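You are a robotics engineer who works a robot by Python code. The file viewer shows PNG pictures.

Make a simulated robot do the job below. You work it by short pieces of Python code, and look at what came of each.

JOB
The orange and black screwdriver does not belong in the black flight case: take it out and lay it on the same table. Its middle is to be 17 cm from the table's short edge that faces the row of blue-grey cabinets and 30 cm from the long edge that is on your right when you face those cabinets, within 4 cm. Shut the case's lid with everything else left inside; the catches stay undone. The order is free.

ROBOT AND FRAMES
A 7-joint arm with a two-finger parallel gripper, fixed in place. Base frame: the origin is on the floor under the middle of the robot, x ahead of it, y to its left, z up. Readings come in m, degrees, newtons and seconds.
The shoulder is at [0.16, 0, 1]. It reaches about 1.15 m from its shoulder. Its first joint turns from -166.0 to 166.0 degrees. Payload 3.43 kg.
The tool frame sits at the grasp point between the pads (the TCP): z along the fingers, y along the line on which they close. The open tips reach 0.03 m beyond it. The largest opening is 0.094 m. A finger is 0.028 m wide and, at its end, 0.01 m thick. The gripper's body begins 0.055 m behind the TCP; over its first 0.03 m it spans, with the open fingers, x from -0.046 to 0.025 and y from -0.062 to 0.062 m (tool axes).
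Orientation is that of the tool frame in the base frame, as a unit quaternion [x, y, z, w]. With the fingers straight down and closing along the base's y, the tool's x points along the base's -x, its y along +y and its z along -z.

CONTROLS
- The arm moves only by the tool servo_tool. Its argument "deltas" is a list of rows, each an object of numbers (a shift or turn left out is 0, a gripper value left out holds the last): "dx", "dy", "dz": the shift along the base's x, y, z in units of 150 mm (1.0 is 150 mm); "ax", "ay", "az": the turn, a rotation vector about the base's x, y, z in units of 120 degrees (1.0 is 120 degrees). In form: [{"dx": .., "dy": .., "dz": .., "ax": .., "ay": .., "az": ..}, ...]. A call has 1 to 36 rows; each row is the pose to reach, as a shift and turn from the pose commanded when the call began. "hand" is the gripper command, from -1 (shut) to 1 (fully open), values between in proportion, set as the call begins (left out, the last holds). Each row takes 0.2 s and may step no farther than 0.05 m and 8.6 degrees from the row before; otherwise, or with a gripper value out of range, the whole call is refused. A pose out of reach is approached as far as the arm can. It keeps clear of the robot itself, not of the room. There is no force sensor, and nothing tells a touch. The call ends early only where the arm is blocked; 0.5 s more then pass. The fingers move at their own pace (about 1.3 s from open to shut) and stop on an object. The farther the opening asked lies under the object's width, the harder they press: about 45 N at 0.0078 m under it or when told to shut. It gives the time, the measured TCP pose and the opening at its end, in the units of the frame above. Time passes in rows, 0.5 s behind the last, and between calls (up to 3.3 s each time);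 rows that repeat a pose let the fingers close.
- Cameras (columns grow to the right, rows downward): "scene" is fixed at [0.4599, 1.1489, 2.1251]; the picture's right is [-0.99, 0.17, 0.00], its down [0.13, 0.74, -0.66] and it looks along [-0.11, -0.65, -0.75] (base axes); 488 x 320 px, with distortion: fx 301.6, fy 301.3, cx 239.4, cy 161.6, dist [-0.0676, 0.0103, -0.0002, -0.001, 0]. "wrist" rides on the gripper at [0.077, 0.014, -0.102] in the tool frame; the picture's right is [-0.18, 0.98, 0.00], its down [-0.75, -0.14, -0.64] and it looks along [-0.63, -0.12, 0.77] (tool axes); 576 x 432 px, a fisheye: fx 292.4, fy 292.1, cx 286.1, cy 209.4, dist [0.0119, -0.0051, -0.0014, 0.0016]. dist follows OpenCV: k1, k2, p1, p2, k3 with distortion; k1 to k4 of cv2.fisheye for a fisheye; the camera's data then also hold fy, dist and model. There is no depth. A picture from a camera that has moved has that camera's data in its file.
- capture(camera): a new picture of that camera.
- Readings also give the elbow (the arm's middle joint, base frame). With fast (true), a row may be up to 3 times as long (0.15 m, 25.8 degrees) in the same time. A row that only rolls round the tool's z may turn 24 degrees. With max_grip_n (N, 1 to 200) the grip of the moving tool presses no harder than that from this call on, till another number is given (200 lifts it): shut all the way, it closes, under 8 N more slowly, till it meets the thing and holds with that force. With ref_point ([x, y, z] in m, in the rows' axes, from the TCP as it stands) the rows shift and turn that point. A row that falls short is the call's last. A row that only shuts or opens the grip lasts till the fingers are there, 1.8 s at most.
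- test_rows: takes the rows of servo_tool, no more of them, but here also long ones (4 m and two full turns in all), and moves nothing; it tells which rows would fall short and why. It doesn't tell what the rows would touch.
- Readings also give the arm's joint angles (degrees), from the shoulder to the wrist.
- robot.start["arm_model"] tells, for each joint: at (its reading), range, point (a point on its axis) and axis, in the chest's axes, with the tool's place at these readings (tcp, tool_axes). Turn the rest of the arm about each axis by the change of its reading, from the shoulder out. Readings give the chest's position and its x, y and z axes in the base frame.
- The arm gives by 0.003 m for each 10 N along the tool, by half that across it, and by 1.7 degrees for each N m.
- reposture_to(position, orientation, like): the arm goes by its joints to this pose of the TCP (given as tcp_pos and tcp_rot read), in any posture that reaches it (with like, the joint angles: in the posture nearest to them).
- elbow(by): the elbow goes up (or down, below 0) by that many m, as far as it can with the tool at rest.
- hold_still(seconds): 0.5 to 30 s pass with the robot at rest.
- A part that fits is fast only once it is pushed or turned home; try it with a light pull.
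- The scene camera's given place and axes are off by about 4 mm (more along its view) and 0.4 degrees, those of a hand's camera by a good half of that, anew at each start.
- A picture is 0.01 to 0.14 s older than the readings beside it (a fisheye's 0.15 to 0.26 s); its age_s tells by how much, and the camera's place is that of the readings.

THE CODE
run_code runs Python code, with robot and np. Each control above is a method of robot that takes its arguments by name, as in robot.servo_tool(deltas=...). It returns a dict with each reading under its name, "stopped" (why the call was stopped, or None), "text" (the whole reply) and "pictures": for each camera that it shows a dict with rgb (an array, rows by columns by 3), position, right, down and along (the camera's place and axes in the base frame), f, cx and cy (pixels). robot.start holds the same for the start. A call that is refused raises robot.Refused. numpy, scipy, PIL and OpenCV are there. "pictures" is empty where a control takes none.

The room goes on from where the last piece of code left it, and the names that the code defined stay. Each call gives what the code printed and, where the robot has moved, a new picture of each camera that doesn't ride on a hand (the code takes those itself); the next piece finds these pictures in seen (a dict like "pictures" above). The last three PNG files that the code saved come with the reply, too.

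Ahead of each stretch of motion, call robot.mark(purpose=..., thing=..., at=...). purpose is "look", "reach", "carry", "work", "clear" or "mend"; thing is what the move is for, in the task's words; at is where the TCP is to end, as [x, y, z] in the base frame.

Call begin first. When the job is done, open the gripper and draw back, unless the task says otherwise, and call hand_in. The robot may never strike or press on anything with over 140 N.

Request:
begin()

```text
The code runs in /workdir/runs/start0.
t: 0.0
tcp_pos: [0.7866, 0.0739, 1.2852]
tcp_rot: [0.0, 1.0, 0.0, 0.0]
gripper_width: 0.0939
joint angles: [-6.4, 17.2, 0.3, 74.7, -0.1, 88.2, 6.7]
elbow: [0.3463, 0.0213, 1.4651]
chest position: [0.1612, -0.0001, 0.9987]
chest axes: [[1.0, 0.0, -0.0006], [0.0, 1.0, 0.0], [0.0006, 0.0, 1.0]]
at 0 s; pictures: scene
```

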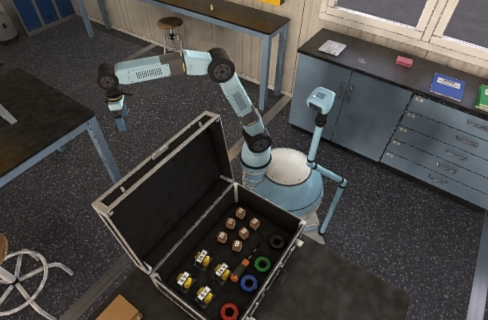

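```python
from PIL import Image
import cv2
print(robot.start.keys())
for k,v in robot.start.items():
    if k!='pictures': print(k, v)
s=robot.capture(camera='scene'); w=robot.capture(camera='wrist')
print(s['text']); print(w['text'])
S0=s['pictures']['scene']; W0=w['pictures']['wrist']
print({k:v for k,v in S0.items() if k!='rgb'}); print({k:v for k,v in W0.items() if k!='rgb'})
Image.fromarray(S0['rgb']).resize((1464,960),Image.LANCZOS).save('s0.png')
Image.fromarray(W0['rgb']).resize((1152,864),Image.LANCZOS).save('w0.png')
```

```text
dict_keys(['stopped', 'text', 't', 'tcp_pos', 'tcp_rot', 'gripper_width', 'joint angles', 'elbow', 'chest position', 'chest axes', 'pictures', 'arm_model'])
stopped None
text t: 0.0
tcp_pos: [0.7866, 0.0739, 1.2852]
tcp_rot: [0.0, 1.0, 0.0, 0.0]
gripper_width: 0.0939
joint angles: [-6.4, 17.2, 0.3, 74.7, -0.1, 88.2, 6.7]
elbow: [0.3463, 0.0213, 1.4651]
chest position: [0.1612, -0.0001, 0.9987]
chest axes: [[1.0, 0.0, -0.0006], [0.0, 1.0, 0.0], [0.0006, 0.0, 1.0]]
t 0.0
tcp_pos [0.7866, 0.0739, 1.2852]
tcp_rot [0.0, 1.0, 0.0, 0.0]
gripper_width 0.0939
joint angles [-6.4, 17.2, 0.3, 74.7, -0.1, 88.2, 6.7]
elbow [0.3463, 0.0213, 1.4651]
chest position [0.1612, -0.0001, 0.9987]
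chest axes [[1.0, 0.0, -0.0006], [0.0, 1.0, 0.0], [0.0006, 0.0, 1.0]]
arm_model {'at': [-6.44, 17.15, 0.26, 74.67, -0.08, 88.18, 6.69], 'range': [[-164.0, 164.0], [-84.0, 118.0], [-147.0, 147.0], [2.0, 147.0], [-164.0, 164.0], [-115.0, 115.0], [-172.0, 172.0]], 'point': [[-0.0005, 0.0, -0.1584], [-0.0006, 0.0, 0.0016], [0.0431, 0.0049, 0.1444], [0.1858, 0.0212, 0.4651], [0.3274, 0.0378, 0.5035], [0.6257, 0.0728, 0.4942], [0.6257, 0.0728, 0.4242]], 'axis': [[0.0006, 0.0, -1.0], [-0.1122, 0.9937, 0.0], [0.2924, 0.0331, 0.9557], [-0.1165, 0.9932, 0.0013], [0.9927, 0.1165, -0.0311], [-0.1165, 0.9932, -0.0001], [0.0007, -0.0001, -1.0]], 'slides': [False, False, False, False, False, False, False], 'tcp': [0.6258, 0.0728, 0.2892], 'tool_axes': [[-1.0, -0.0001, -0.0007], [-0.0001, 1.0, -0.0001], [0.0007, -0.0001, -1.0]]}
taken
taken
{'position': array([0.4599, 1.1489, 2.1251]), 'right': array([-0.9857,  0.1688,  0.    ]), 'down': array([ 0.1273,  0.7435, -0.6565]), 'along': array([-0.1108, -0.6471, -0.7543]), 'f': 301.6, 'cx': 239.4, 'cy': 161.6, 'fy': 301.3, 'dist': array([-0.0676,  0.0103, -0.0002, -0.001 ,  0.    ]), 'model': 'radial', 'age_s': 0.045}
{'position': array([0.7111, 0.0887, 1.3858]), 'right': array([ 0.1843,  0.9829, -0.001 ]), 'down': array([ 0.754 , -0.1407,  0.6415]), 'along': array([ 0.6304, -0.119 , -0.7671]), 'f': 292.4, 'cx': 286.1, 'cy': 209.4, 'fy': 292.1, 'dist': array([ 0.0119, -0.0051, -0.0014,  0.0016]), 'model': 'fisheye', 'age_s': 0.23}
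at 0 s; pictures: s0.png, w0.png
```

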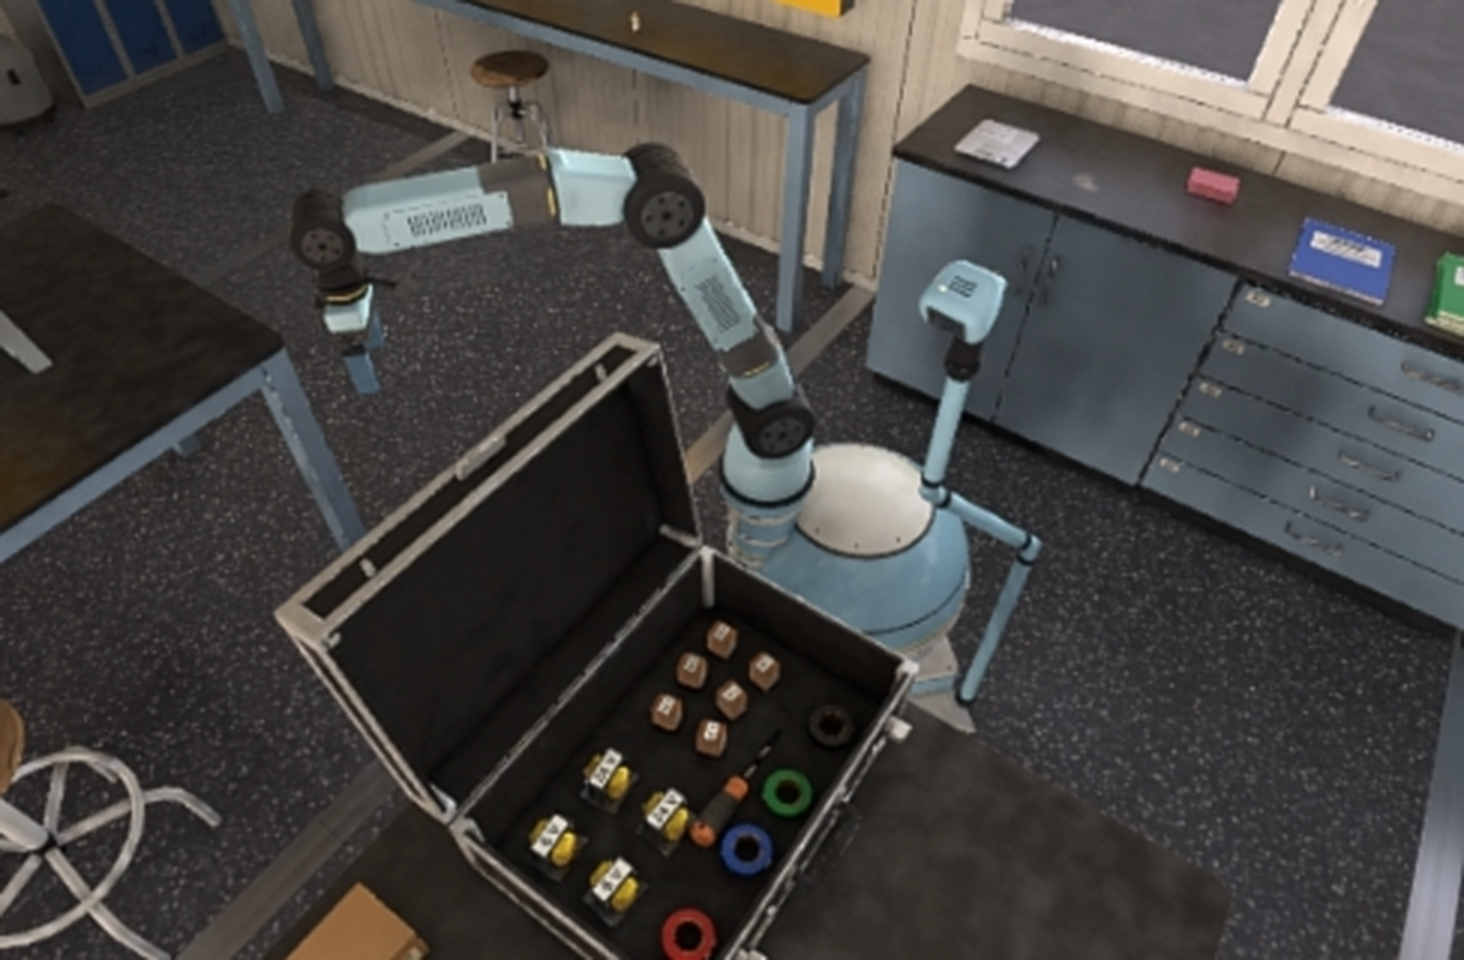

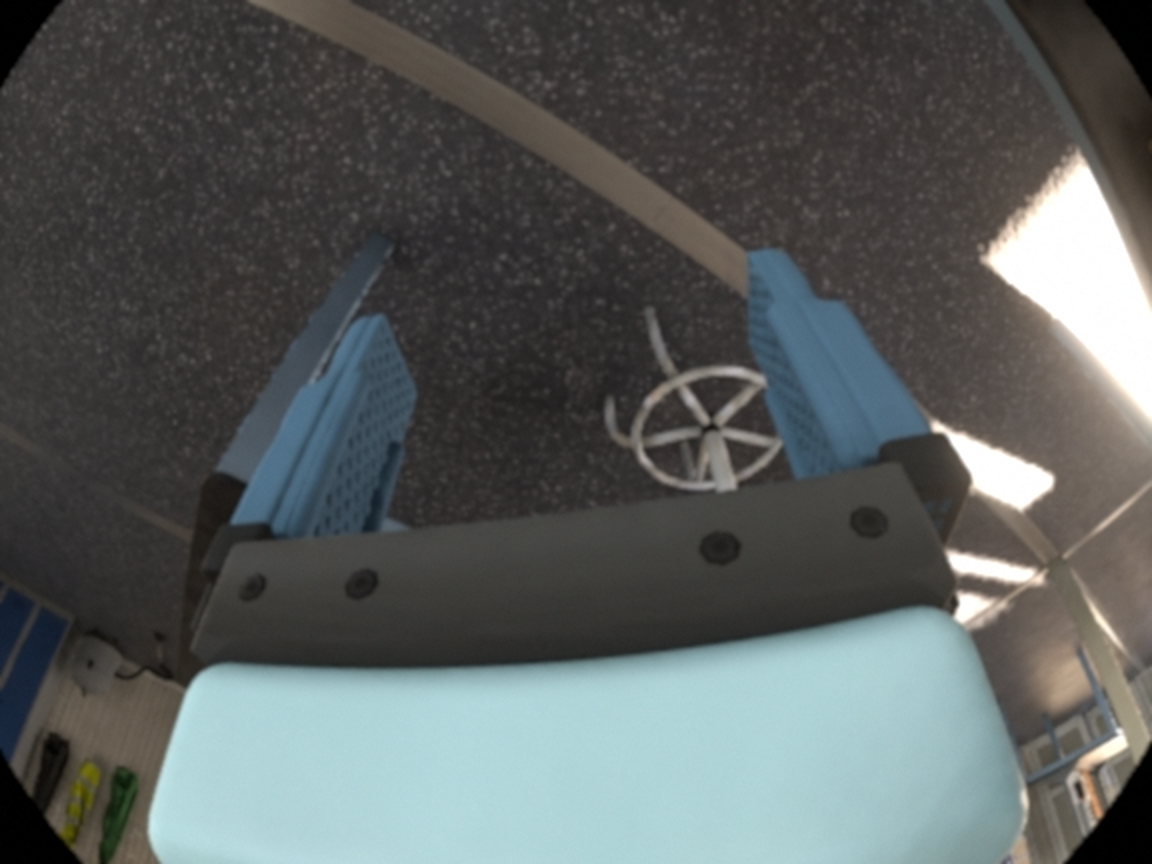

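```python
def ray(P,u,v):
    K=np.array([[P['f'],0,P['cx']],[0,P['fy'],P['cy']],[0,0,1.]])
    p=np.array([[[u,v]]],float)
    if P['model']=='fisheye':
        x=(u-P['cx'])/P['f']; y=(v-P['cy'])/P['fy']; rd=np.hypot(x,y); k=P['dist']; th=rd
        for _ in range(30):
            th=th-(th*(1+k[0]*th**2+k[1]*th**4+k[2]*th**6+k[3]*th**8)-rd)/(1+3*k[0]*th**2+5*k[1]*th**4+7*k[2]*th**6+9*k[3]*th**8)
        c=np.array([np.sin(th)*x/max(rd,1e-9),np.sin(th)*y/max(rd,1e-9),np.cos(th)])
    else:
        q=cv2.undistortPointsIter(p,K,np.array(P['dist']),None,None,(3,50,1e-9))[0,0]
        c=np.array([q[0],q[1],1.])
    d=c[0]*P['right']+c[1]*P['down']+c[2]*P['along']
    return d/np.linalg.norm(d)
def hit(P,u,v,z):
    d=ray(P,u,v); return P['position']+d*(z-P['position'][2])/d[2]
def proj(P,X):
    X=np.atleast_2d(np.array(X,float))-P['position']
    c=np.stack([X@P['right'],X@P['down'],X@P['along']],1)
    k=P['dist']
    if P['model']=='fisheye':
        r=np.hypot(c[:,0],c[:,1]); th=np.arctan2(r,c[:,2]); rd=th*(1+k[0]*th**2+k[1]*th**4+k[2]*th**6+k[3]*th**8)
        x=c[:,0]/np.maximum(r,1e-9)*rd; y=c[:,1]/np.maximum(r,1e-9)*rd
    else:
        a=c[:,0]/c[:,2]; b=c[:,1]/c[:,2]; r2=a*a+b*b; s=1+k[0]*r2+k[1]*r2**2+k[4]*r2**3
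        x=a*s+2*k[2]*a*b+k[3]*(r2+2*a*a); y=b*s+k[2]*(r2+2*b*b)+2*k[3]*a*b
    return np.stack([x*P['f']+P['cx'],y*P['fy']+P['cy']],1)
from PIL import ImageDraw
def zoom(P,box,sc,name,gamma=0.6,grid=10,pts=None,lines=None):
    x0,y0,x1,y1=box
    im=P['rgb'].astype(float)/255
    im=(im**gamma*255).astype(np.uint8)
    I=Image.fromarray(im).crop(box).resize(((x1-x0)*sc,(y1-y0)*sc),Image.BICUBIC)
    D=ImageDraw.Draw(I)
    f=lambda u,v:((u-x0+.5)*sc,(v-y0+.5)*sc)
    if grid:
        for u in range(-(-x0//grid)*grid,x1,grid):
            D.line([f(u,y0-.5),f(u,y0+6/sc)],fill=(255,255,0)); D.text((f(u,y0)[0]+2,8),str(u),fill=(255,255,0))
            for v in range(-(-y0//grid)*grid,y1,grid):
                a,b=f(u,v); D.ellipse([a-1,b-1,a+1,b+1],fill=(0,255,255))
        for v in range(-(-y0//grid)*grid,y1,grid):
            D.text((2,f(x0,v)[1]-5),str(v),fill=(255,255,0))
    if pts is not None:
        for p in pts:
            a,b=f(*p); D.ellipse([a-3,b-3,a+3,b+3],outline=(255,0,255))
    if lines is not None:
        for L in lines:
            D.line([f(*p) for p in L],fill=(255,0,0))
    I.save(name)
zoom(S0,(80,100,260,290),6,'a.png')
zoom(S0,(140,170,320,320),7,'b.png')
zoom(S0,(260,200,440,320),7,'c.png',gamma=0.5)
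```

```text
at 0 s; pictures: a.png, b.png, c.png
```

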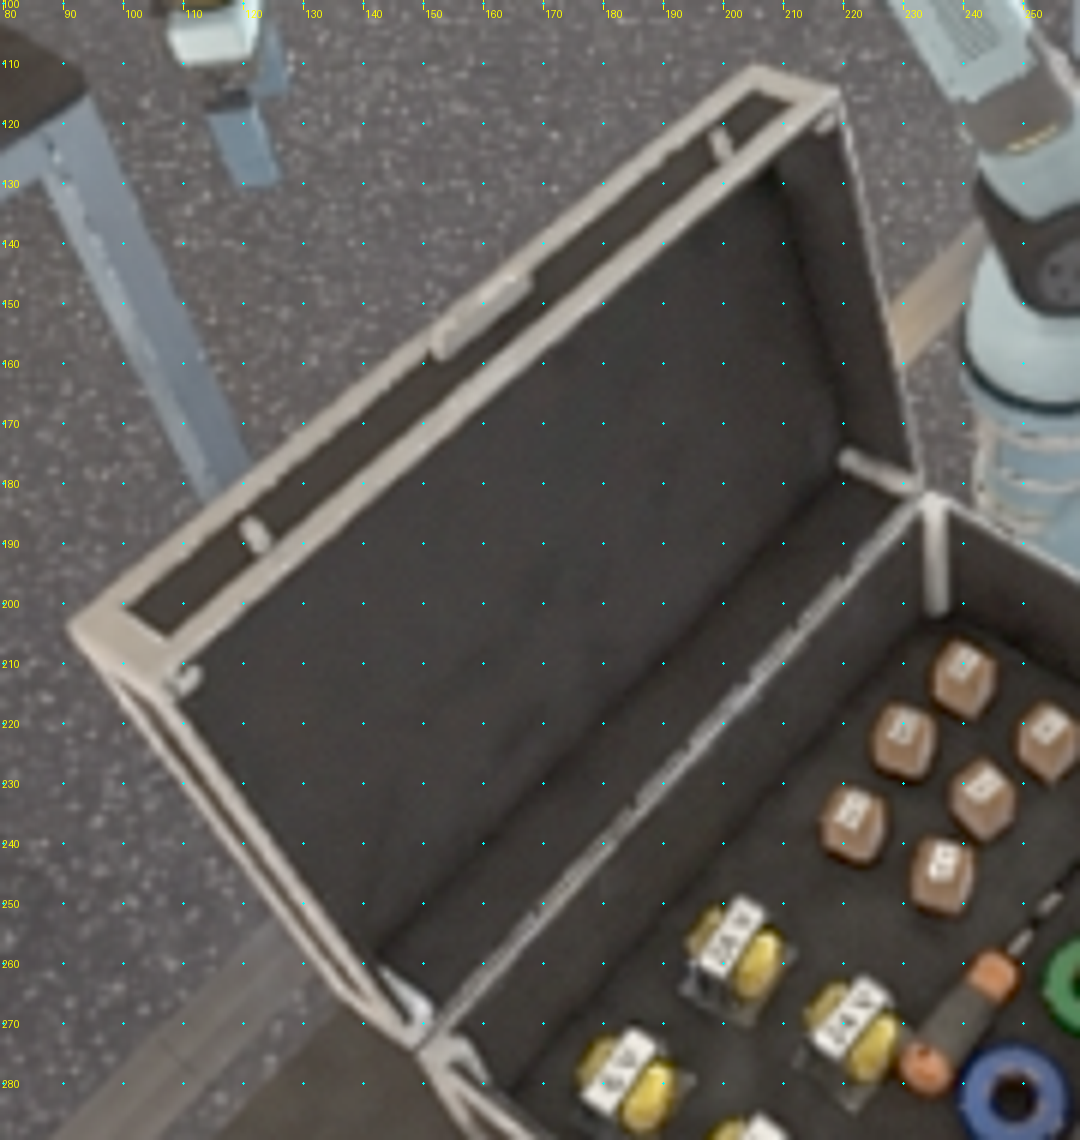

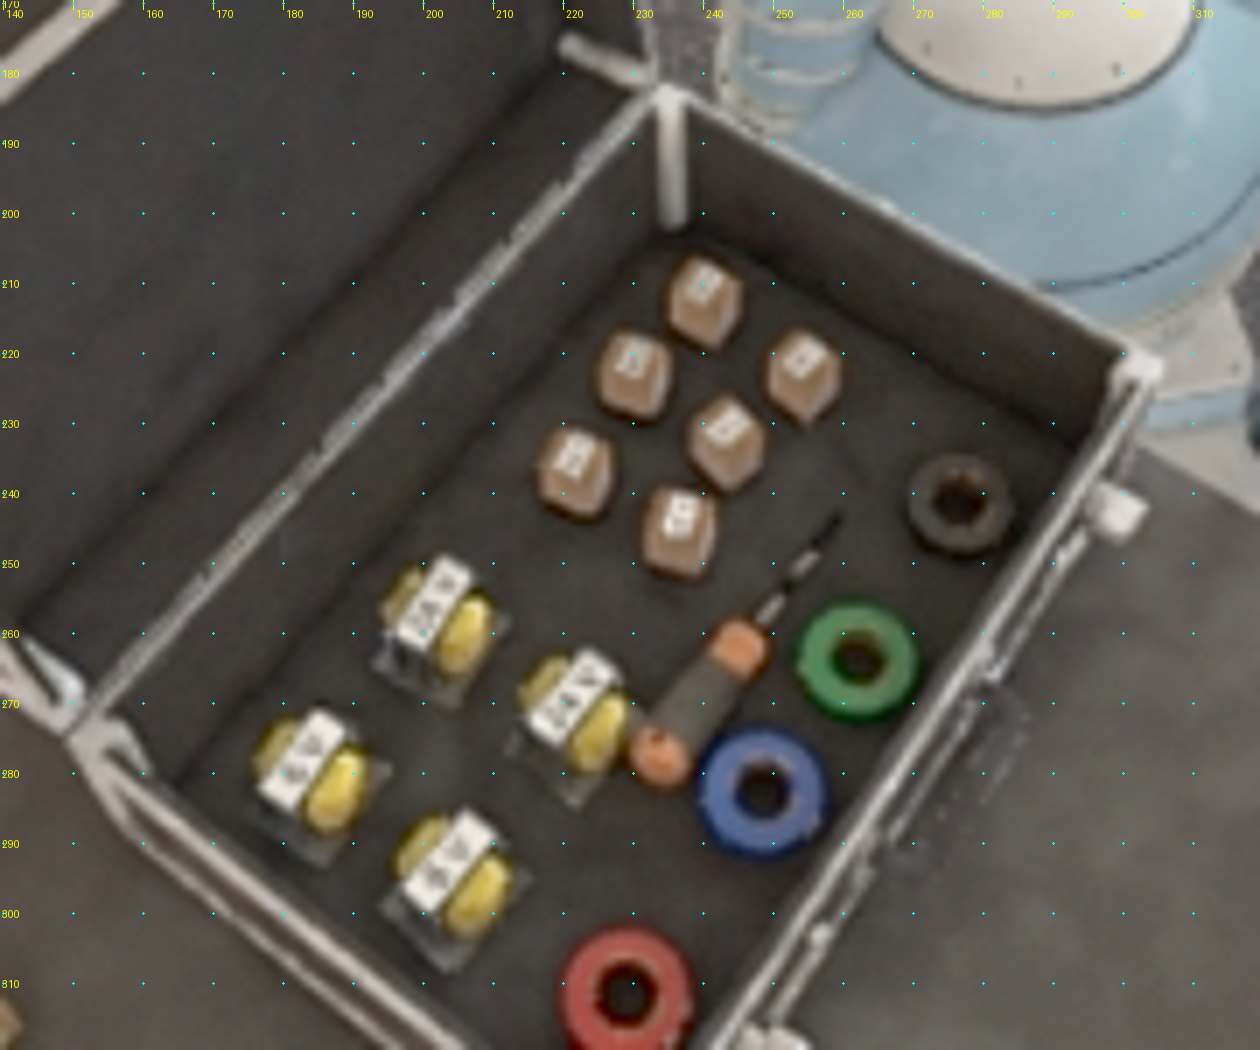

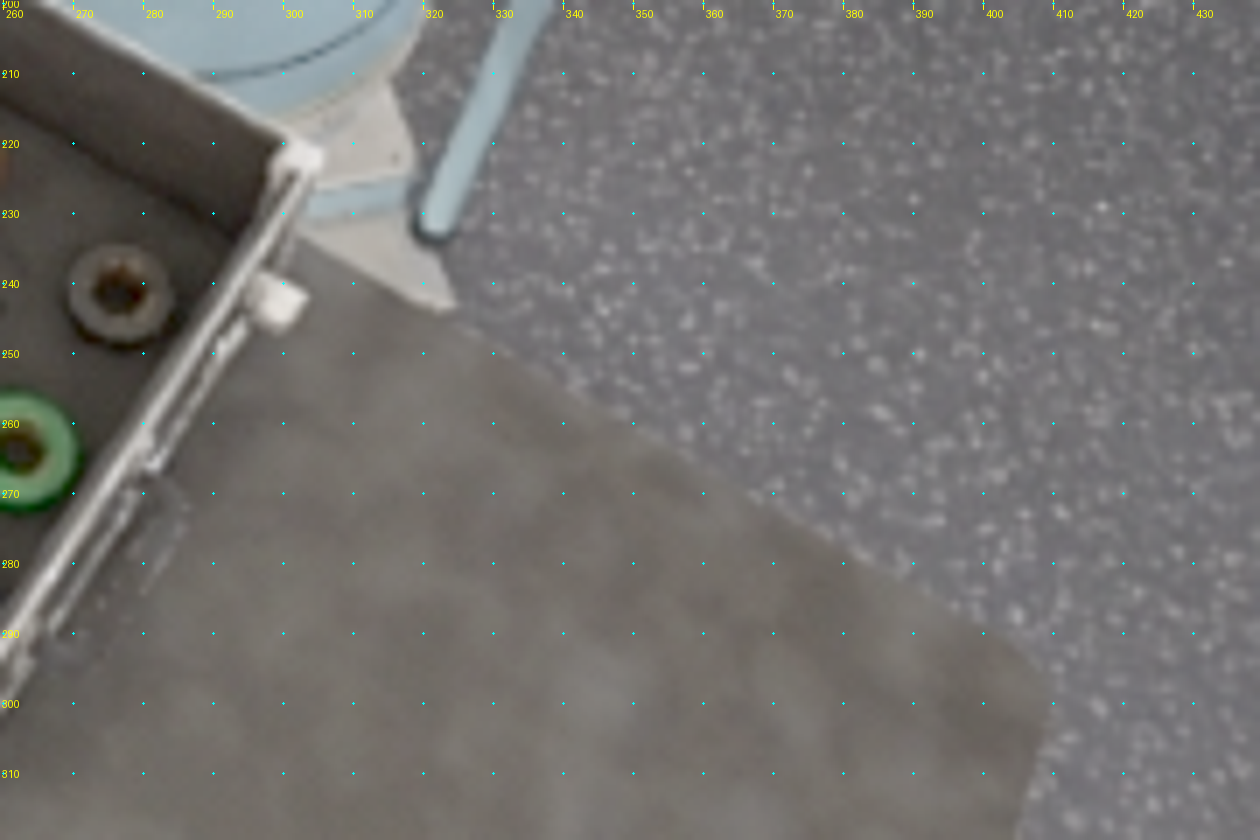

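```python
np.set_printoptions(precision=4,suppress=True)
pts={'hingeA':(234.5,182),'hingeB':(150,273),'frontA':(303,221),'frontE':(241,319),'sideB':(205,319),'tabC':(410,298),'tabE1':(303,233),'tabE1b':(350,261),'tabE2':(404,319),'sd_butt':(233,279),'sd_neck':(246,260),'sd_tip':(259.5,243),'lidA':(219,115),'lidA2':(205,110.5),'lidB':(106,214),'lidB2':(91,204),'tabL1':(137,267),'tabL2':(100,312)}
for z in (0.7,0.8,0.9,1.0):
    print('z',z)
    for k,p in pts.items(): print('  ',k,hit(S0,*p,z))
# cabinets at floor
for p in [(290,124),(380,163),(487,211)]: print(hit(S0,*p,0))
for p in [(298,51),(487,116)]: print(hit(S0,*p,0.9))
zoom(S0,(0,200,200,320),6,'a.png',gamma=0.5)
```

```text
z 0.7
   hingeA [0.3062 0.0793 0.7   ]
   hingeB [0.7921 0.5524 0.7   ]
   frontA [-0.015   0.4017  0.7   ]
   frontE [0.3971 0.8257 0.7   ]
   sideB [0.552  0.7995 0.7   ]
   tabC [-0.3851  0.8826  0.7   ]
   tabE1 [0.0064 0.4704 0.7   ]
   tabE1b [-0.1777  0.6599  0.7   ]
   tabE2 [-0.3122  0.9608  0.7   ]
   sd_butt [0.404  0.6453 0.7   ]
   sd_neck [0.3266 0.5633 0.7   ]
   sd_tip [0.2424 0.4861 0.7   ]
   lidA [ 0.3207 -0.5407  0.7   ]
   lidA2 [ 0.4161 -0.6091  0.7   ]
   lidB [1.0393 0.18   0.7   ]
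   lidB2 [1.1325 0.0988 0.7   ]
   tabL1 [0.8554 0.5124 0.7   ]
   tabL2 [1.013  0.6991 0.7   ]
z 0.8
   hingeA [0.317  0.1544 0.8   ]
   hingeB [0.7688 0.5943 0.8   ]
   frontA [0.0183 0.4541 0.8   ]
   frontE [0.4015 0.8484 0.8   ]
   sideB [0.5455 0.8241 0.8   ]
   tabC [-0.3258  0.9013  0.8   ]
   tabE1 [0.0382 0.5181 0.8   ]
   tabE1b [-0.133   0.6942  0.8   ]
   tabE2 [-0.258  0.974  0.8  ]
   sd_butt [0.408  0.6806 0.8   ]
   sd_neck [0.336  0.6044 0.8   ]
   sd_tip [0.2577 0.5326 0.8   ]
   lidA [ 0.3304 -0.4222  0.8   ]
   lidA2 [ 0.4191 -0.4857  0.8   ]
   lidB [0.9986 0.248  0.8   ]
   lidB2 [1.0853 0.1725 0.8   ]
   tabL1 [0.8277 0.5571 0.8   ]
   tabL2 [0.9742 0.7306 0.8   ]
z 0.9
   hingeA [0.3277 0.2294 0.9   ]
   hingeB [0.7455 0.6361 0.9   ]
   frontA [0.0516 0.5066 0.9   ]
   frontE [0.4059 0.871  0.9   ]
   sideB [0.5391 0.8486 0.9   ]
   tabC [-0.2665  0.92    0.9   ]
   tabE1 [0.0701 0.5657 0.9   ]
   tabE1b [-0.0883  0.7286  0.9   ]
   tabE2 [-0.2039  0.9872  0.9   ]
   sd_butt [0.4119 0.7159 0.9   ]
   sd_neck [0.3453 0.6455 0.9   ]
   sd_tip [0.2729 0.5791 0.9   ]
   lidA [ 0.3402 -0.3036  0.9   ]
   lidA2 [ 0.4222 -0.3624  0.9   ]
   lidB [0.9579 0.316  0.9   ]
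   lidB2 [1.0381 0.2462 0.9   ]
   tabL1 [0.7999 0.6017 0.9   ]
   tabL2 [0.9354 0.7622 0.9   ]
z 1.0
   hingeA [0.3385 0.3045 1.    ]
   hingeB [0.7222 0.678  1.    ]
   frontA [0.085 0.559 1.   ]
   frontE [0.4103 0.8937 1.    ]
   sideB [0.5326 0.8731 1.    ]
   tabC [-0.2072  0.9387  1.    ]
   tabE1 [0.1019 0.6133 1.    ]
   tabE1b [-0.0435  0.7629  1.    ]
   tabE2 [-0.1497  1.0004  1.    ]
   sd_butt [0.4158 0.7513 1.    ]
   sd_neck [0.3547 0.6866 1.    ]
   sd_tip [0.2882 0.6256 1.    ]
   lidA [ 0.35  -0.185  1.   ]
   lidA2 [ 0.4253 -0.239   1.    ]
   lidB [0.9173 0.384  1.    ]
   lidB2 [0.9909 0.3198 1.    ]
   tabL1 [0.7722 0.6464 1.    ]
   tabL2 [0.8966 0.7938 1.    ]
[-0.4655 -1.1016  0.    ]
[-1.1596 -0.4323  0.    ]
[-1.8421  0.2346  0.    ]
[-0.3851 -0.9873  0.9   ]
[-1.3897 -0.0185  0.9   ]
at 0 s; pictures: a.png
```

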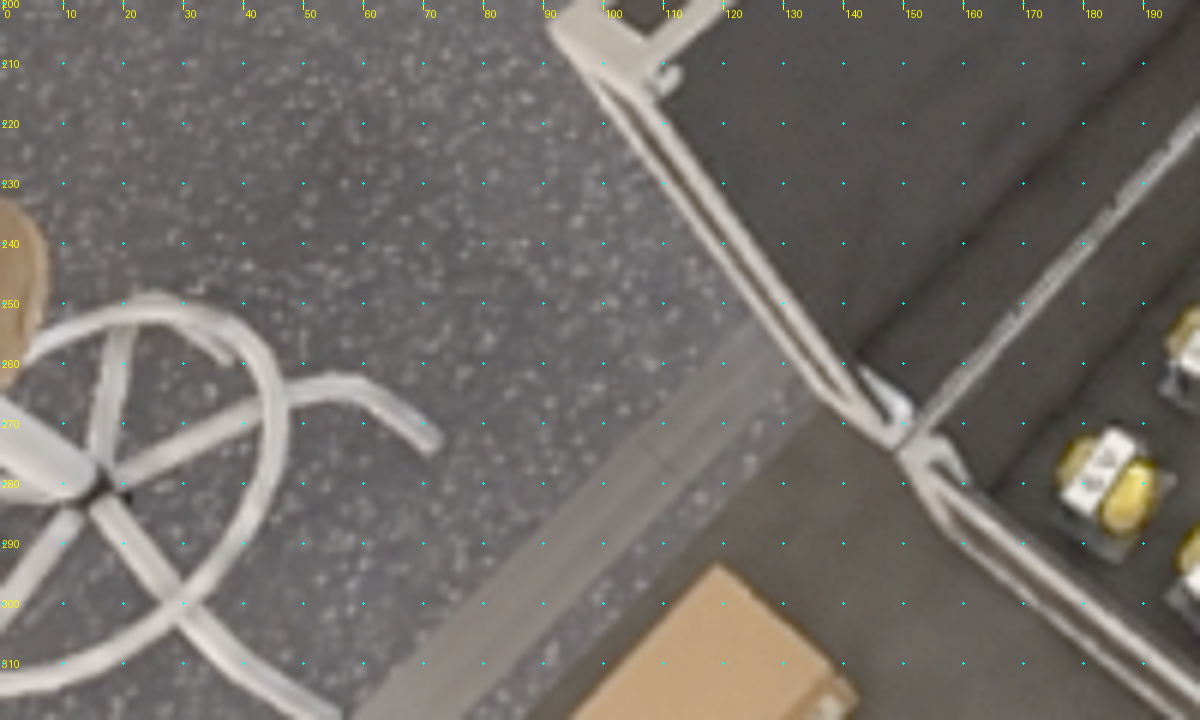

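```python
zoom(W0,(450,0,576,160),7,'a.png',gamma=0.55)
for z in (0.7,0.75,0.8,0.85,0.9,0.95):
    a=hit(S0,137,267,z); b=hit(S0,87,319,z)
    L=[a+(b-a)*t for t in (-2,-1,0,1,2,3)]
    print(z,(b-a)/np.linalg.norm(b-a),proj(W0,L).round(0).tolist())
```

```text
0.7 [0.7132 0.7009 0.    ] [[264.0, -108.0], [379.0, -33.0], [464.0, 53.0], [514.0, 123.0], [541.0, 174.0], [557.0, 210.0]]
0.75 [ 0.7132  0.7009 -0.    ] [[282.0, -119.0], [399.0, -38.0], [482.0, 52.0], [528.0, 124.0], [553.0, 175.0], [566.0, 211.0]]
0.8 [0.7132 0.7009 0.    ] [[302.0, -130.0], [422.0, -43.0], [502.0, 52.0], [543.0, 125.0], [565.0, 176.0], [576.0, 212.0]]
0.85 [0.7132 0.7009 0.    ] [[326.0, -142.0], [447.0, -48.0], [522.0, 52.0], [560.0, 127.0], [577.0, 178.0], [587.0, 213.0]]
0.9 [0.7132 0.7009 0.    ] [[354.0, -155.0], [475.0, -51.0], [545.0, 52.0], [577.0, 128.0], [591.0, 180.0], [598.0, 215.0]]
0.95 [0.7132 0.7009 0.    ] [[387.0, -167.0], [506.0, -54.0], [569.0, 54.0], [595.0, 130.0], [605.0, 181.0], [609.0, 216.0]]
at 0 s; pictures: a.png
```

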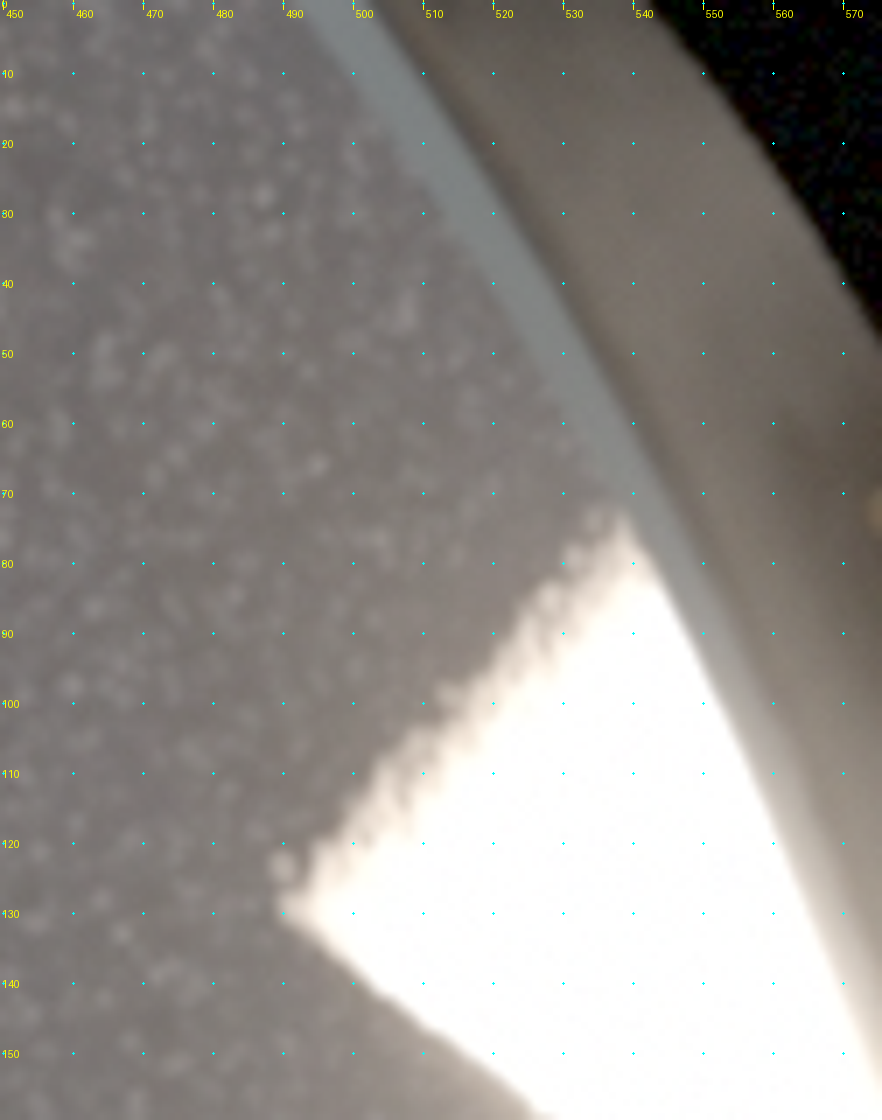

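```python
zt=0.885
print('bottom B',hit(S0,157.5,288,zt))
for z in (0.98,0.99,1.0,1.01,1.02,1.03):
    print(z,hit(S0,148.5,274,z),hit(S0,234.5,181,z),hit(S0,305,221,z))
from scipy.optimize import least_squares
def casepts(p):
    x,y,yaw,L,D,H,T,ang=p
    eh=np.array([np.cos(yaw),np.sin(yaw),0]); ef=np.array([-np.sin(yaw),np.cos(yaw),0]); ez=np.array([0,0,1.])
    A=np.array([x,y,zt+H]); u=np.cos(ang)*ef+np.sin(ang)*ez; n=-np.sin(ang)*ef+np.cos(ang)*ez
    return dict(hA=A,hB=A+L*eh,fA=A+D*ef,fB=A+D*ef+L*eh,bB=A+L*eh-H*ez,lA=A+D*u,lA2=A+D*u+T*n,lB=A+D*u+L*eh,lB2=A+D*u+T*n+L*eh,lhB=A+L*eh+T*n,lhA=A+T*n,bfA=A+D*ef-H*ez)
obs=dict(hA=(234.5,181),hB=(148.7,274),fA=(305.5,221),bB=(157.5,288),lA=(219.5,114.5),lA2=(205,110.3),lB=(106,215),lB2=(90.5,204),lhB=(135.5,265))
def res(p):
    c=casepts(p); return np.concatenate([proj(S0,c[k])[0]-obs[k] for k in obs])
r=least_squares(res,[0.34,0.3,0.77,0.54,0.36,0.12,0.07,1.75])
print(r.x,np.degrees(r.x[[2,7]]),r.fun.round(1))
for k,v in casepts(r.x).items(): print(k,v)
for k,p in [('butt',(233,279)),('neck',(246,260)),('tip',(259.5,243))]: print(k,hit(S0,*p,0.92))
print(hit(S0,410,298,zt))
```

```text
bottom B [0.7181 0.6975 0.885 ]
0.98 [0.7325 0.6727 0.98  ] [0.3354 0.2836 0.98  ] [0.0697 0.55   0.98  ]
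0.99 [0.7301 0.6769 0.99  ] [0.3365 0.2911 0.99  ] [0.0731 0.5553 0.99  ]
1.0 [0.7278 0.681  1.    ] [0.3376 0.2987 1.    ] [0.0766 0.5605 1.    ]
1.01 [0.7254 0.6852 1.01  ] [0.3387 0.3063 1.01  ] [0.08   0.5657 1.01  ]
1.02 [0.723  0.6893 1.02  ] [0.3398 0.3138 1.02  ] [0.0834 0.571  1.02  ]
1.03 [0.7206 0.6935 1.03  ] [0.3409 0.3214 1.03  ] [0.0868 0.5762 1.03  ]
[0.3432 0.3235 0.7848 0.5288 0.3632 0.1507 0.0752 1.734 ] [44.9677 99.35  ] [-0.5 -0.3  0.3  0.3  0.1  0.2  0.2 -0.1  0.4  0.3 -0.2 -0.3 -0.8  0.1
  0.1  0.5  0.5 -0.9]
hA [0.3432 0.3235 1.0357]
hB [0.7173 0.6972 1.0357]
fA [0.0865 0.5804 1.0357]
fB [0.4606 0.9541 1.0357]
bB [0.7173 0.6972 0.885 ]
lA [0.3849 0.2817 1.3941]
lA2 [0.4374 0.2292 1.3818]
lB [0.759  0.6554 1.3941]
lB2 [0.8115 0.6029 1.3818]
lhB [0.7698 0.6446 1.0235]
lhA [0.3957 0.2709 1.0235]
bfA [0.0865 0.5804 0.885 ]
butt [0.4127 0.723  0.92  ]
neck [0.3472 0.6537 0.92  ]
tip [0.276  0.5884 0.92  ]
[-0.2754  0.9172  0.885 ]
at 0 s; pictures: none, as the robot has not moved
```

```python
from scipy.spatial.transform import Rotation as Rot, Slerp
from scipy.interpolate import CubicSpline, PchipInterpolator
AM=robot.start['arm_model']; CH=np.array(robot.start['chest position'])
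q0=np.array(AM['at']); JP=np.array(AM['point']); JA=np.array(AM['axis']); JA/=np.linalg.norm(JA,axis=1)[:,None]
RNG=np.array(AM['range'])
def fk(q):
    R=np.eye(3); t=np.zeros(3); P=[]; A=[]
    for i in range(7):
        P.append(R@JP[i]+t+CH); A.append(R@JA[i])
        Ri=Rot.from_rotvec(JA[i]*np.radians(q[i]-q0[i])).as_matrix()
        t=R@(JP[i]-Ri@JP[i])+t; R=R@Ri
    return R@np.array(AM['tcp'])+t+CH, R@np.array(AM['tool_axes']).T, np.array(P), np.array(A)
def ik(p,R,q,it=60):
    q=np.array(q,float)
    for _ in range(it):
        x,Rx,P,A=fk(q)
        e=np.concatenate([p-x,Rot.from_matrix(R@Rx.T).as_rotvec()])
        if np.linalg.norm(e)<1e-5: break
        J=np.vstack([np.cross(A,x-P).T,A.T])
        dq=J.T@np.linalg.solve(J@J.T+1e-4*np.eye(6),e)
        q=np.clip(q+np.degrees(dq*min(1,0.2/np.abs(dq).max())),RNG[:,0],RNG[:,1])
    return q,np.linalg.norm(e)
CP=r.x.copy()
def cframe(CP):
    yaw=CP[2]; return np.array([CP[0],CP[1],0]),np.array([np.cos(yaw),np.sin(yaw),0]),np.array([-np.sin(yaw),np.cos(yaw),0])
O,eh,ef=cframe(CP); ez=np.array([0,0,1.])
W=lambda h,f,z: O+h*eh+f*ef+z*ez
C=lambda p: np.array([(p-O)@eh,(p-O)@ef,p[2]])
Rd=Rot.from_quat([0,1,0,0])
Rz=lambda a: Rot.from_euler('z',a,degrees=True)
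cmd={'p':np.array(robot.start['tcp_pos']),'R':Rd}
def rows_of(poses):
    rows=[]
    for p,R in poses:
        d=(p-cmd['p'])/0.15; a=np.degrees((R*cmd['R'].inv()).as_rotvec())/120
        rows.append(dict(dx=float(d[0]),dy=float(d[1]),dz=float(d[2]),ax=float(a[0]),ay=float(a[1]),az=float(a[2])))
    return rows
def path(wps,step=0.04,astep=7.0,ease=(True,True)):
    ps=np.array([cmd['p']]+[w[0] for w in wps]); Rs=[cmd['R']]+[w[1] for w in wps]
    seg=[max(np.linalg.norm(ps[i+1]-ps[i])/step,np.degrees((Rs[i+1]*Rs[i].inv()).magnitude())/astep,1e-3) for i in range(len(wps))]
    s=np.concatenate([[0],np.cumsum(seg)])
    fp=PchipInterpolator(s,ps) if len(ps)>2 else (lambda x: ps[0]+np.outer(x/s[-1],ps[1]-ps[0]))
    sl=Slerp(s,Rot.concatenate(Rs))
    ss=np.linspace(0,s[-1],400); PP=fp(ss); RR=sl(ss)
    dl=np.maximum(np.linalg.norm(np.diff(PP,axis=0),axis=1)/step,np.degrees((RR[1:]*RR[:-1].inv()).magnitude())/astep)
    L=np.concatenate([[0],np.cumsum(dl)])
    n=max(2,int(np.ceil(L[-1]+ (1 if ease[0] else 0)+(1 if ease[1] else 0))))
    v=np.ones(n)
    if ease[0]: v[0]*=0.33; v[1]*=0.67
    if ease[1]: v[-1]*=0.33; v[-2]*=0.67
    t=np.interp(np.cumsum(v)/v.sum()*L[-1],L,ss); t[-1]=s[-1]
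    return [(p,R) for p,R in zip(fp(t),sl(t))]
last={'q':np.array(robot.start['joint angles'])}
def go(poses,**kw):
    o=robot.servo_tool(deltas=rows_of(poses),**kw)
    cmd['p'],cmd['R']=poses[-1]
    last['q']=np.array(o['joint angles']); last['o']=o
    Rm=Rot.from_quat(o['tcp_rot'])
    print(o['text']); print('err',(np.array(o['tcp_pos'])-cmd['p']).round(4),np.degrees((Rm*cmd['R'].inv()).as_rotvec()).round(2),'case coords',C(np.array(o['tcp_pos'])))
    return o
def lid_dist(X,ang):
    # distance of points to the lid's box
    c=np.array([C(x) for x in X]); zz=c[:,2]-(zt+CP[5]); u=c[:,1]*np.cos(ang)+zz*np.sin(ang); n=-c[:,1]*np.sin(ang)+zz*np.cos(ang)
    Q=np.stack([c[:,0],u,n],1); lo=np.zeros(3); hi=np.array([CP[3],CP[4],CP[6]])
    return np.linalg.norm(np.maximum(0,np.maximum(lo-Q,Q-hi)),axis=1)
def sim(poses,angs=None,q=None,every=1):
    q=last['q'] if q is None else q
    for i,(p,R) in enumerate(poses):
        q,e=ik(p,R.as_matrix(),q); x,Rx,P,A=fk(q)
        ang=CP[7] if angs is None else angs[i]
        link=lambda a,b:[a+(b-a)*t for t in np.linspace(0,1,12)]
        d=[lid_dist(link(P[1],P[3]),ang).min(),lid_dist(link(P[3],P[4])+link(P[4],P[5]),ang).min(),lid_dist(link(P[5],x+0.03*Rx[:,2]),ang).min()]
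        if i%every==0 or i==len(poses)-1: print(i,C(p).round(3),q.round(0),'e%.4f'%e,'elb',P[3].round(2),'lid d',np.round(d,3))
    return q
p1=path([(W(0.12,-0.28,1.47),Rz(20)*Rd),(W(0.16,-0.06,1.51),Rz(38)*Rd),(W(0.19,0.04,1.49),Rz(45)*Rd)])
q=sim(p1)
print(robot.test_rows(deltas=rows_of(p1))['text'])
```

```text
0 [ 0.135 -0.483  1.296] [-7. 16.  1. 75. -0. 89.  6.] e0.0000 elb [0.34 0.02 1.47] lid d [0.242 0.225 0.35 ]
1 [ 0.131 -0.468  1.316] [-7. 15.  1. 74. -0. 91.  6.] e0.0000 elb [0.33 0.02 1.47] lid d [0.246 0.228 0.335]
2 [ 0.127 -0.444  1.347] [-8. 13.  2. 72. -0. 94.  5.] e0.0000 elb [0.32 0.02 1.48] lid d [0.253 0.231 0.31 ]
3 [ 0.123 -0.418  1.375] [-9. 12.  3. 70. -1. 98.  4.] e0.0000 elb [0.3  0.03 1.48] lid d [0.259 0.235 0.285]
4 [ 0.121 -0.39   1.402] [-11.  11.   4.  69.  -1. 101.   4.] e0.0000 elb [0.29 0.03 1.48] lid d [0.264 0.239 0.257]
5 [ 0.119 -0.36   1.427] [-12.  10.   5.  67.  -1. 104.   4.] e0.0000 elb [0.28 0.03 1.48] lid d [0.268 0.241 0.228]
6 [ 0.119 -0.328  1.448] [-14.   9.   7.  65.  -1. 107.   4.] e0.0000 elb [0.27 0.03 1.49] lid d [0.271 0.243 0.198]
7 [ 0.12  -0.293  1.465] [-16.   8.   8.  63.  -1. 109.   5.] e0.0000 elb [0.26 0.04 1.49] lid d [0.274 0.244 0.169]
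8 [ 0.122 -0.256  1.477] [-19.   7.  10.  63.  -1. 110.   6.] e0.0000 elb [0.26 0.04 1.49] lid d [0.277 0.244 0.139]
9 [ 0.126 -0.219  1.487] [-21.   7.  12.  61.  -2. 112.   7.] e0.0000 elb [0.25 0.05 1.49] lid d [0.275 0.243 0.114]
10 [ 0.133 -0.182  1.496] [-24.   8.  14.  59.  -2. 113.   9.] e0.0000 elb [0.25 0.05 1.49] lid d [0.27  0.241 0.097]
11 [ 0.14  -0.144  1.503] [-27.   9.  16.  57.  -3. 114.  11.] e0.0000 elb [0.26 0.06 1.49] lid d [0.261 0.237 0.092]
12 [ 0.149 -0.107  1.508] [-31.  10.  18.  55.  -3. 115.  13.] e0.0089 elb [0.26 0.08 1.48] lid d [0.249 0.228 0.09 ]
13 [ 0.158 -0.069  1.51 ] [-35.  12.  19.  52.  -4. 115.  15.] e0.0262 elb [0.27 0.09 1.48] lid d [0.235 0.215 0.086]
14 [ 0.167 -0.032  1.508] [-39.  14.  20.  50.  -5. 115.  16.] e0.0345 elb [0.27 0.11 1.47] lid d [0.219 0.2   0.089]
15 [0.178 0.005 1.501] [-44.  16.  20.  49.  -6. 115.  18.] e0.0290 elb [0.28 0.13 1.47] lid d [0.202 0.184 0.101]
16 [0.186 0.028 1.494] [-46.  17.  20.  48.  -6. 115.  18.] e0.0215 elb [0.28 0.14 1.47] lid d [0.19  0.173 0.113]
17 [0.19 0.04 1.49] [-48.  18.  19.  47.  -6. 115.  18.] e0.0175 elb [0.28 0.15 1.46] lid d [0.184 0.168 0.12 ]
would fall short: row 14, 15, 16, 17 (row 14: joint 6 at its end (1 is at the shoulder); short by 0.02 m and 2.0 degrees; no clear posture reaches the last pose from here; it does with the tool turned by [15.0, 0.0, 0.0] degrees about the base axes)
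at 0 s; pictures: scene
```

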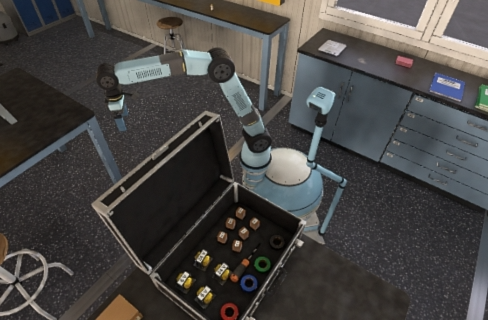

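```python
tilt=lambda b: Rot.from_rotvec(-np.radians(b)*ef)
p1=path([(W(0.10,-0.28,1.455),tilt(10)*Rz(20)*Rd),(W(0.10,-0.08,1.50),tilt(16)*Rz(38)*Rd),(W(0.14,0.06,1.465),tilt(14)*Rz(45)*Rd)])
q=sim(p1)
print(robot.test_rows(deltas=rows_of(p1))['text'])
```

```text
0 [ 0.135 -0.482  1.295] [-7. 16.  1. 75.  0. 88.  6.] e0.0000 elb [0.34 0.02 1.47] lid d [0.243 0.226 0.349]
1 [ 0.13  -0.465  1.315] [-7. 14.  1. 75.  0. 89.  5.] e0.0000 elb [0.32 0.02 1.47] lid d [0.251 0.23  0.332]
2 [ 0.123 -0.439  1.344] [-8. 12.  2. 75.  1. 91.  4.] e0.0000 elb [0.3  0.02 1.48] lid d [0.264 0.237 0.306]
3 [ 0.118 -0.411  1.372] [-9.  9.  3. 75.  1. 93.  4.] e0.0000 elb [0.28 0.02 1.49] lid d [0.276 0.241 0.278]
4 [ 0.112 -0.381  1.397] [-10.   7.   4.  74.   2.  94.   3.] e0.0000 elb [0.26 0.02 1.49] lid d [0.289 0.246 0.248]
5 [ 0.108 -0.349  1.42 ] [-11.   4.   5.  74.   3.  95.   3.] e0.0000 elb [0.24 0.02 1.49] lid d [0.302 0.25  0.216]
6 [ 0.104 -0.315  1.44 ] [-12.   2.   7.  74.   3.  96.   2.] e0.0000 elb [0.22 0.02 1.5 ] lid d [0.314 0.255 0.184]
7 [ 0.1   -0.279  1.455] [-14.   0.   8.  74.   4.  96.   3.] e0.0000 elb [0.2  0.02 1.5 ] lid d [0.326 0.259 0.152]
8 [ 0.097 -0.242  1.468] [-16.  -2.  10.  75.   4.  96.   3.] e0.0000 elb [0.18 0.01 1.5 ] lid d [0.336 0.263 0.123]
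9 [ 0.095 -0.204  1.48 ] [-18.  -3.  12.  75.   4.  96.   4.] e0.0000 elb [0.17 0.01 1.5 ] lid d [0.345 0.267 0.099]
10 [ 0.094 -0.165  1.489] [-20.  -4.  14.  74.   3.  96.   5.] e0.0000 elb [0.16 0.01 1.5 ] lid d [0.351 0.271 0.085]
11 [ 0.095 -0.126  1.497] [-22.  -5.  17.  74.   3.  96.   6.] e0.0000 elb [0.16 0.01 1.5 ] lid d [0.355 0.272 0.083]
12 [ 0.099 -0.087  1.5  ] [-24.  -5.  20.  74.   2.  95.   7.] e0.0000 elb [0.15 0.01 1.5 ] lid d [0.355 0.27  0.081]
13 [ 0.106 -0.048  1.498] [-26.  -4.  23.  73.   0.  95.  10.] e0.0000 elb [0.16 0.02 1.5 ] lid d [0.348 0.264 0.076]
14 [ 0.115 -0.011  1.491] [-29.  -2.  27.  72.  -2.  95.  14.] e0.0000 elb [0.17 0.03 1.5 ] lid d [0.337 0.256 0.083]
15 [0.127 0.026 1.479] [-32.   0.  30.  71.  -4.  94.  17.] e0.0000 elb [0.18 0.04 1.5 ] lid d [0.323 0.247 0.102]
16 [0.135 0.049 1.47 ] [-33.   2.  32.  71.  -6.  94.  19.] e0.0000 elb [0.19 0.05 1.5 ] lid d [0.311 0.239 0.118]
17 [0.14  0.06  1.465] [-34.   3.  32.  71.  -7.  94.  20.] e0.0000 elb [0.2  0.05 1.5 ] lid d [0.305 0.235 0.126]
every row is in reach
at 0 s; pictures: scene
```

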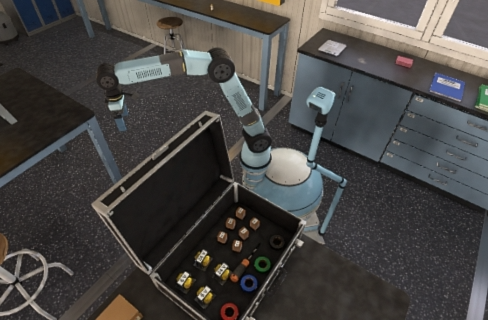

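```python
robot.mark(purpose='reach',thing='orange and black screwdriver',at=[0.38,0.688,0.93])
o=go(p1)
W1=robot.capture(camera='wrist')['pictures']['wrist']
Image.fromarray(W1['rgb']).resize((1440,1080),Image.LANCZOS).save('w1.png')
```

```text
t: 4.2
tcp_pos: [0.4003, 0.4649, 1.4648]
tcp_rot: [-0.381, 0.916, 0.046, 0.114]
gripper_width: 0.0939
joint angles: [-34.4, 3.0, 32.5, 70.5, -6.9, 93.8, 20.3]
elbow: [0.1971, 0.0531, 1.4962]
joints allow a turn about the tool's z of: [150.0, -190.0]
chest position: [0.161, -0.0, 0.9988]
chest axes: [[1.0, 0.0, -0.0004], [0.0, 1.0, -0.0001], [0.0004, 0.0001, 1.0]]
err [ 0.0004  0.     -0.0002] [-0.01 -0.19  0.15] case coords [0.1403 0.0597 1.4648]
at 4 s; pictures: scene, w1.png
```

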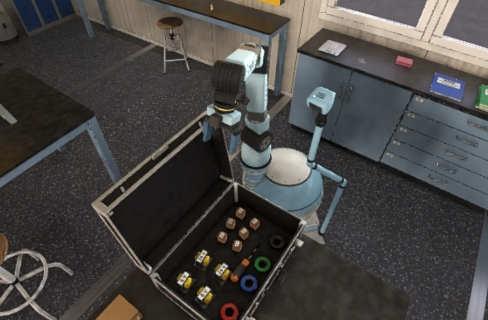

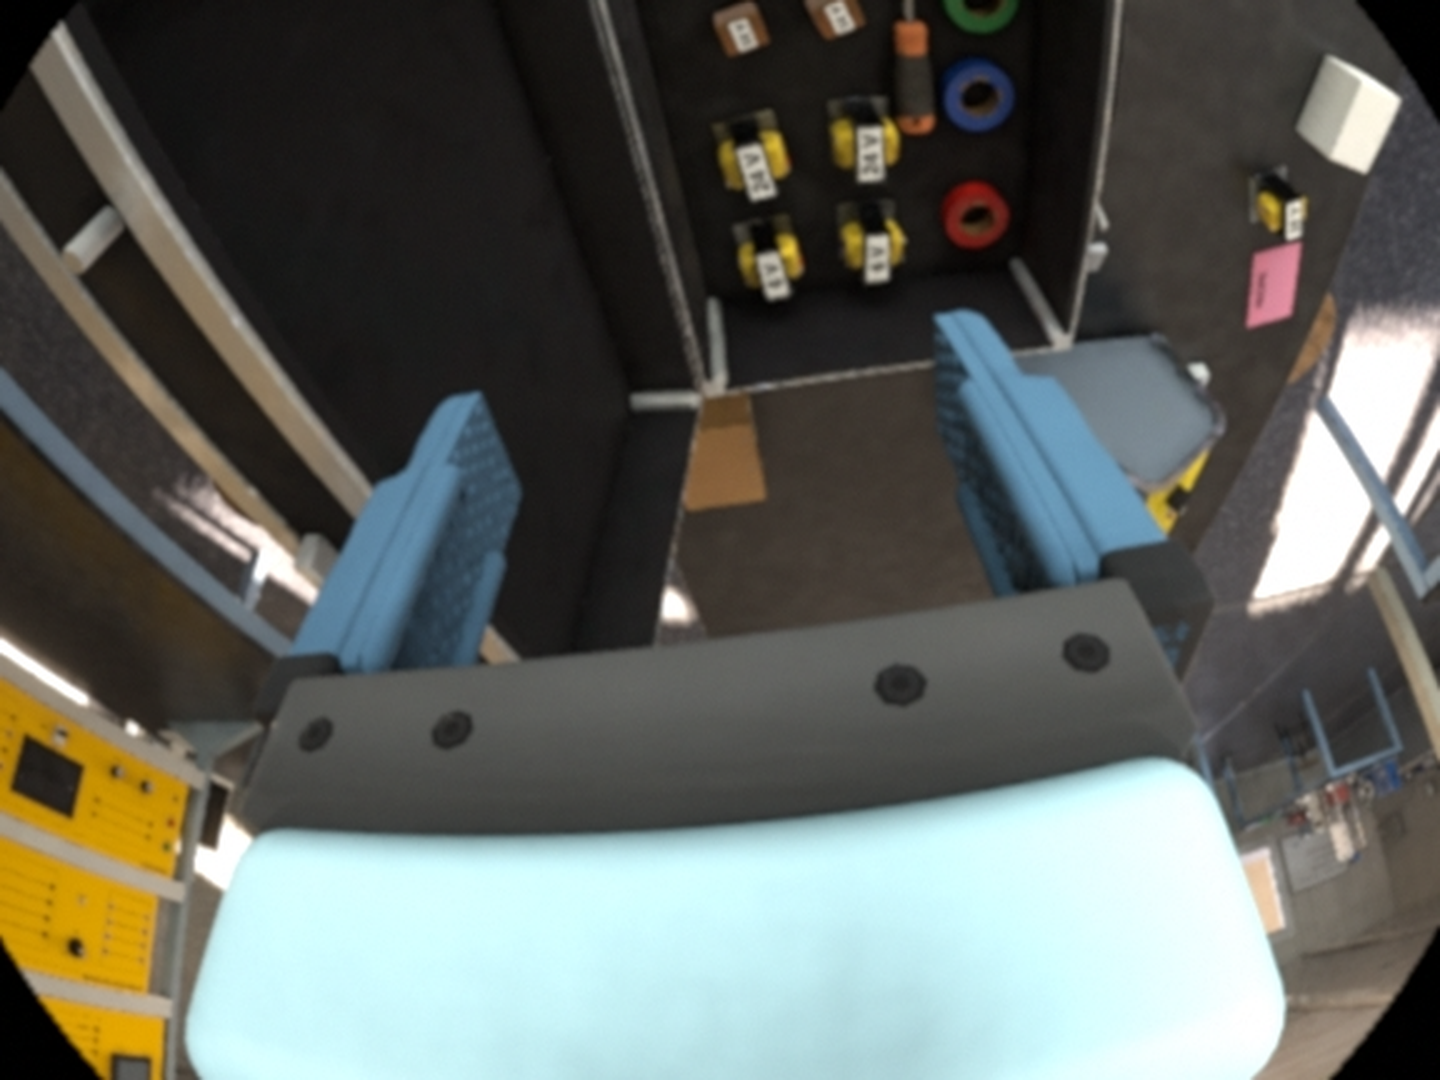

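```python
c=casepts(CP)
def caselines(P,CP,ang=None):
    p=CP.copy()
    if ang is not None: p[7]=ang
    c=casepts(p); E=[('hA','hB'),('hA','fA'),('fA','fB'),('hB','fB'),('hA','lA'),('hB','lB'),('lA','lB'),('lA2','lB2'),('lA','lA2'),('lB','lB2'),('lhB','hB'),('lhB','lB2')]
    out=[]
    for a,b in E:
        X=np.array([c[a]+(c[b]-c[a])*t for t in np.linspace(0,1,30)])
        X=X[(X-P['position'])@P['along']>0.0]
        if len(X)>1: out.append(proj(P,X))
    return out
zoom(W1,(230,0,470,180),6,'a.png',gamma=0.7,lines=caselines(W1,CP))
zoom(W1,(0,0,220,280),4,'b.png',gamma=0.7,lines=caselines(W1,CP))
zoom(W1,(100,195,160,250),14,'c.png',gamma=0.7,grid=5)
```

```text
at 4 s; pictures: a.png, b.png, c.png
```

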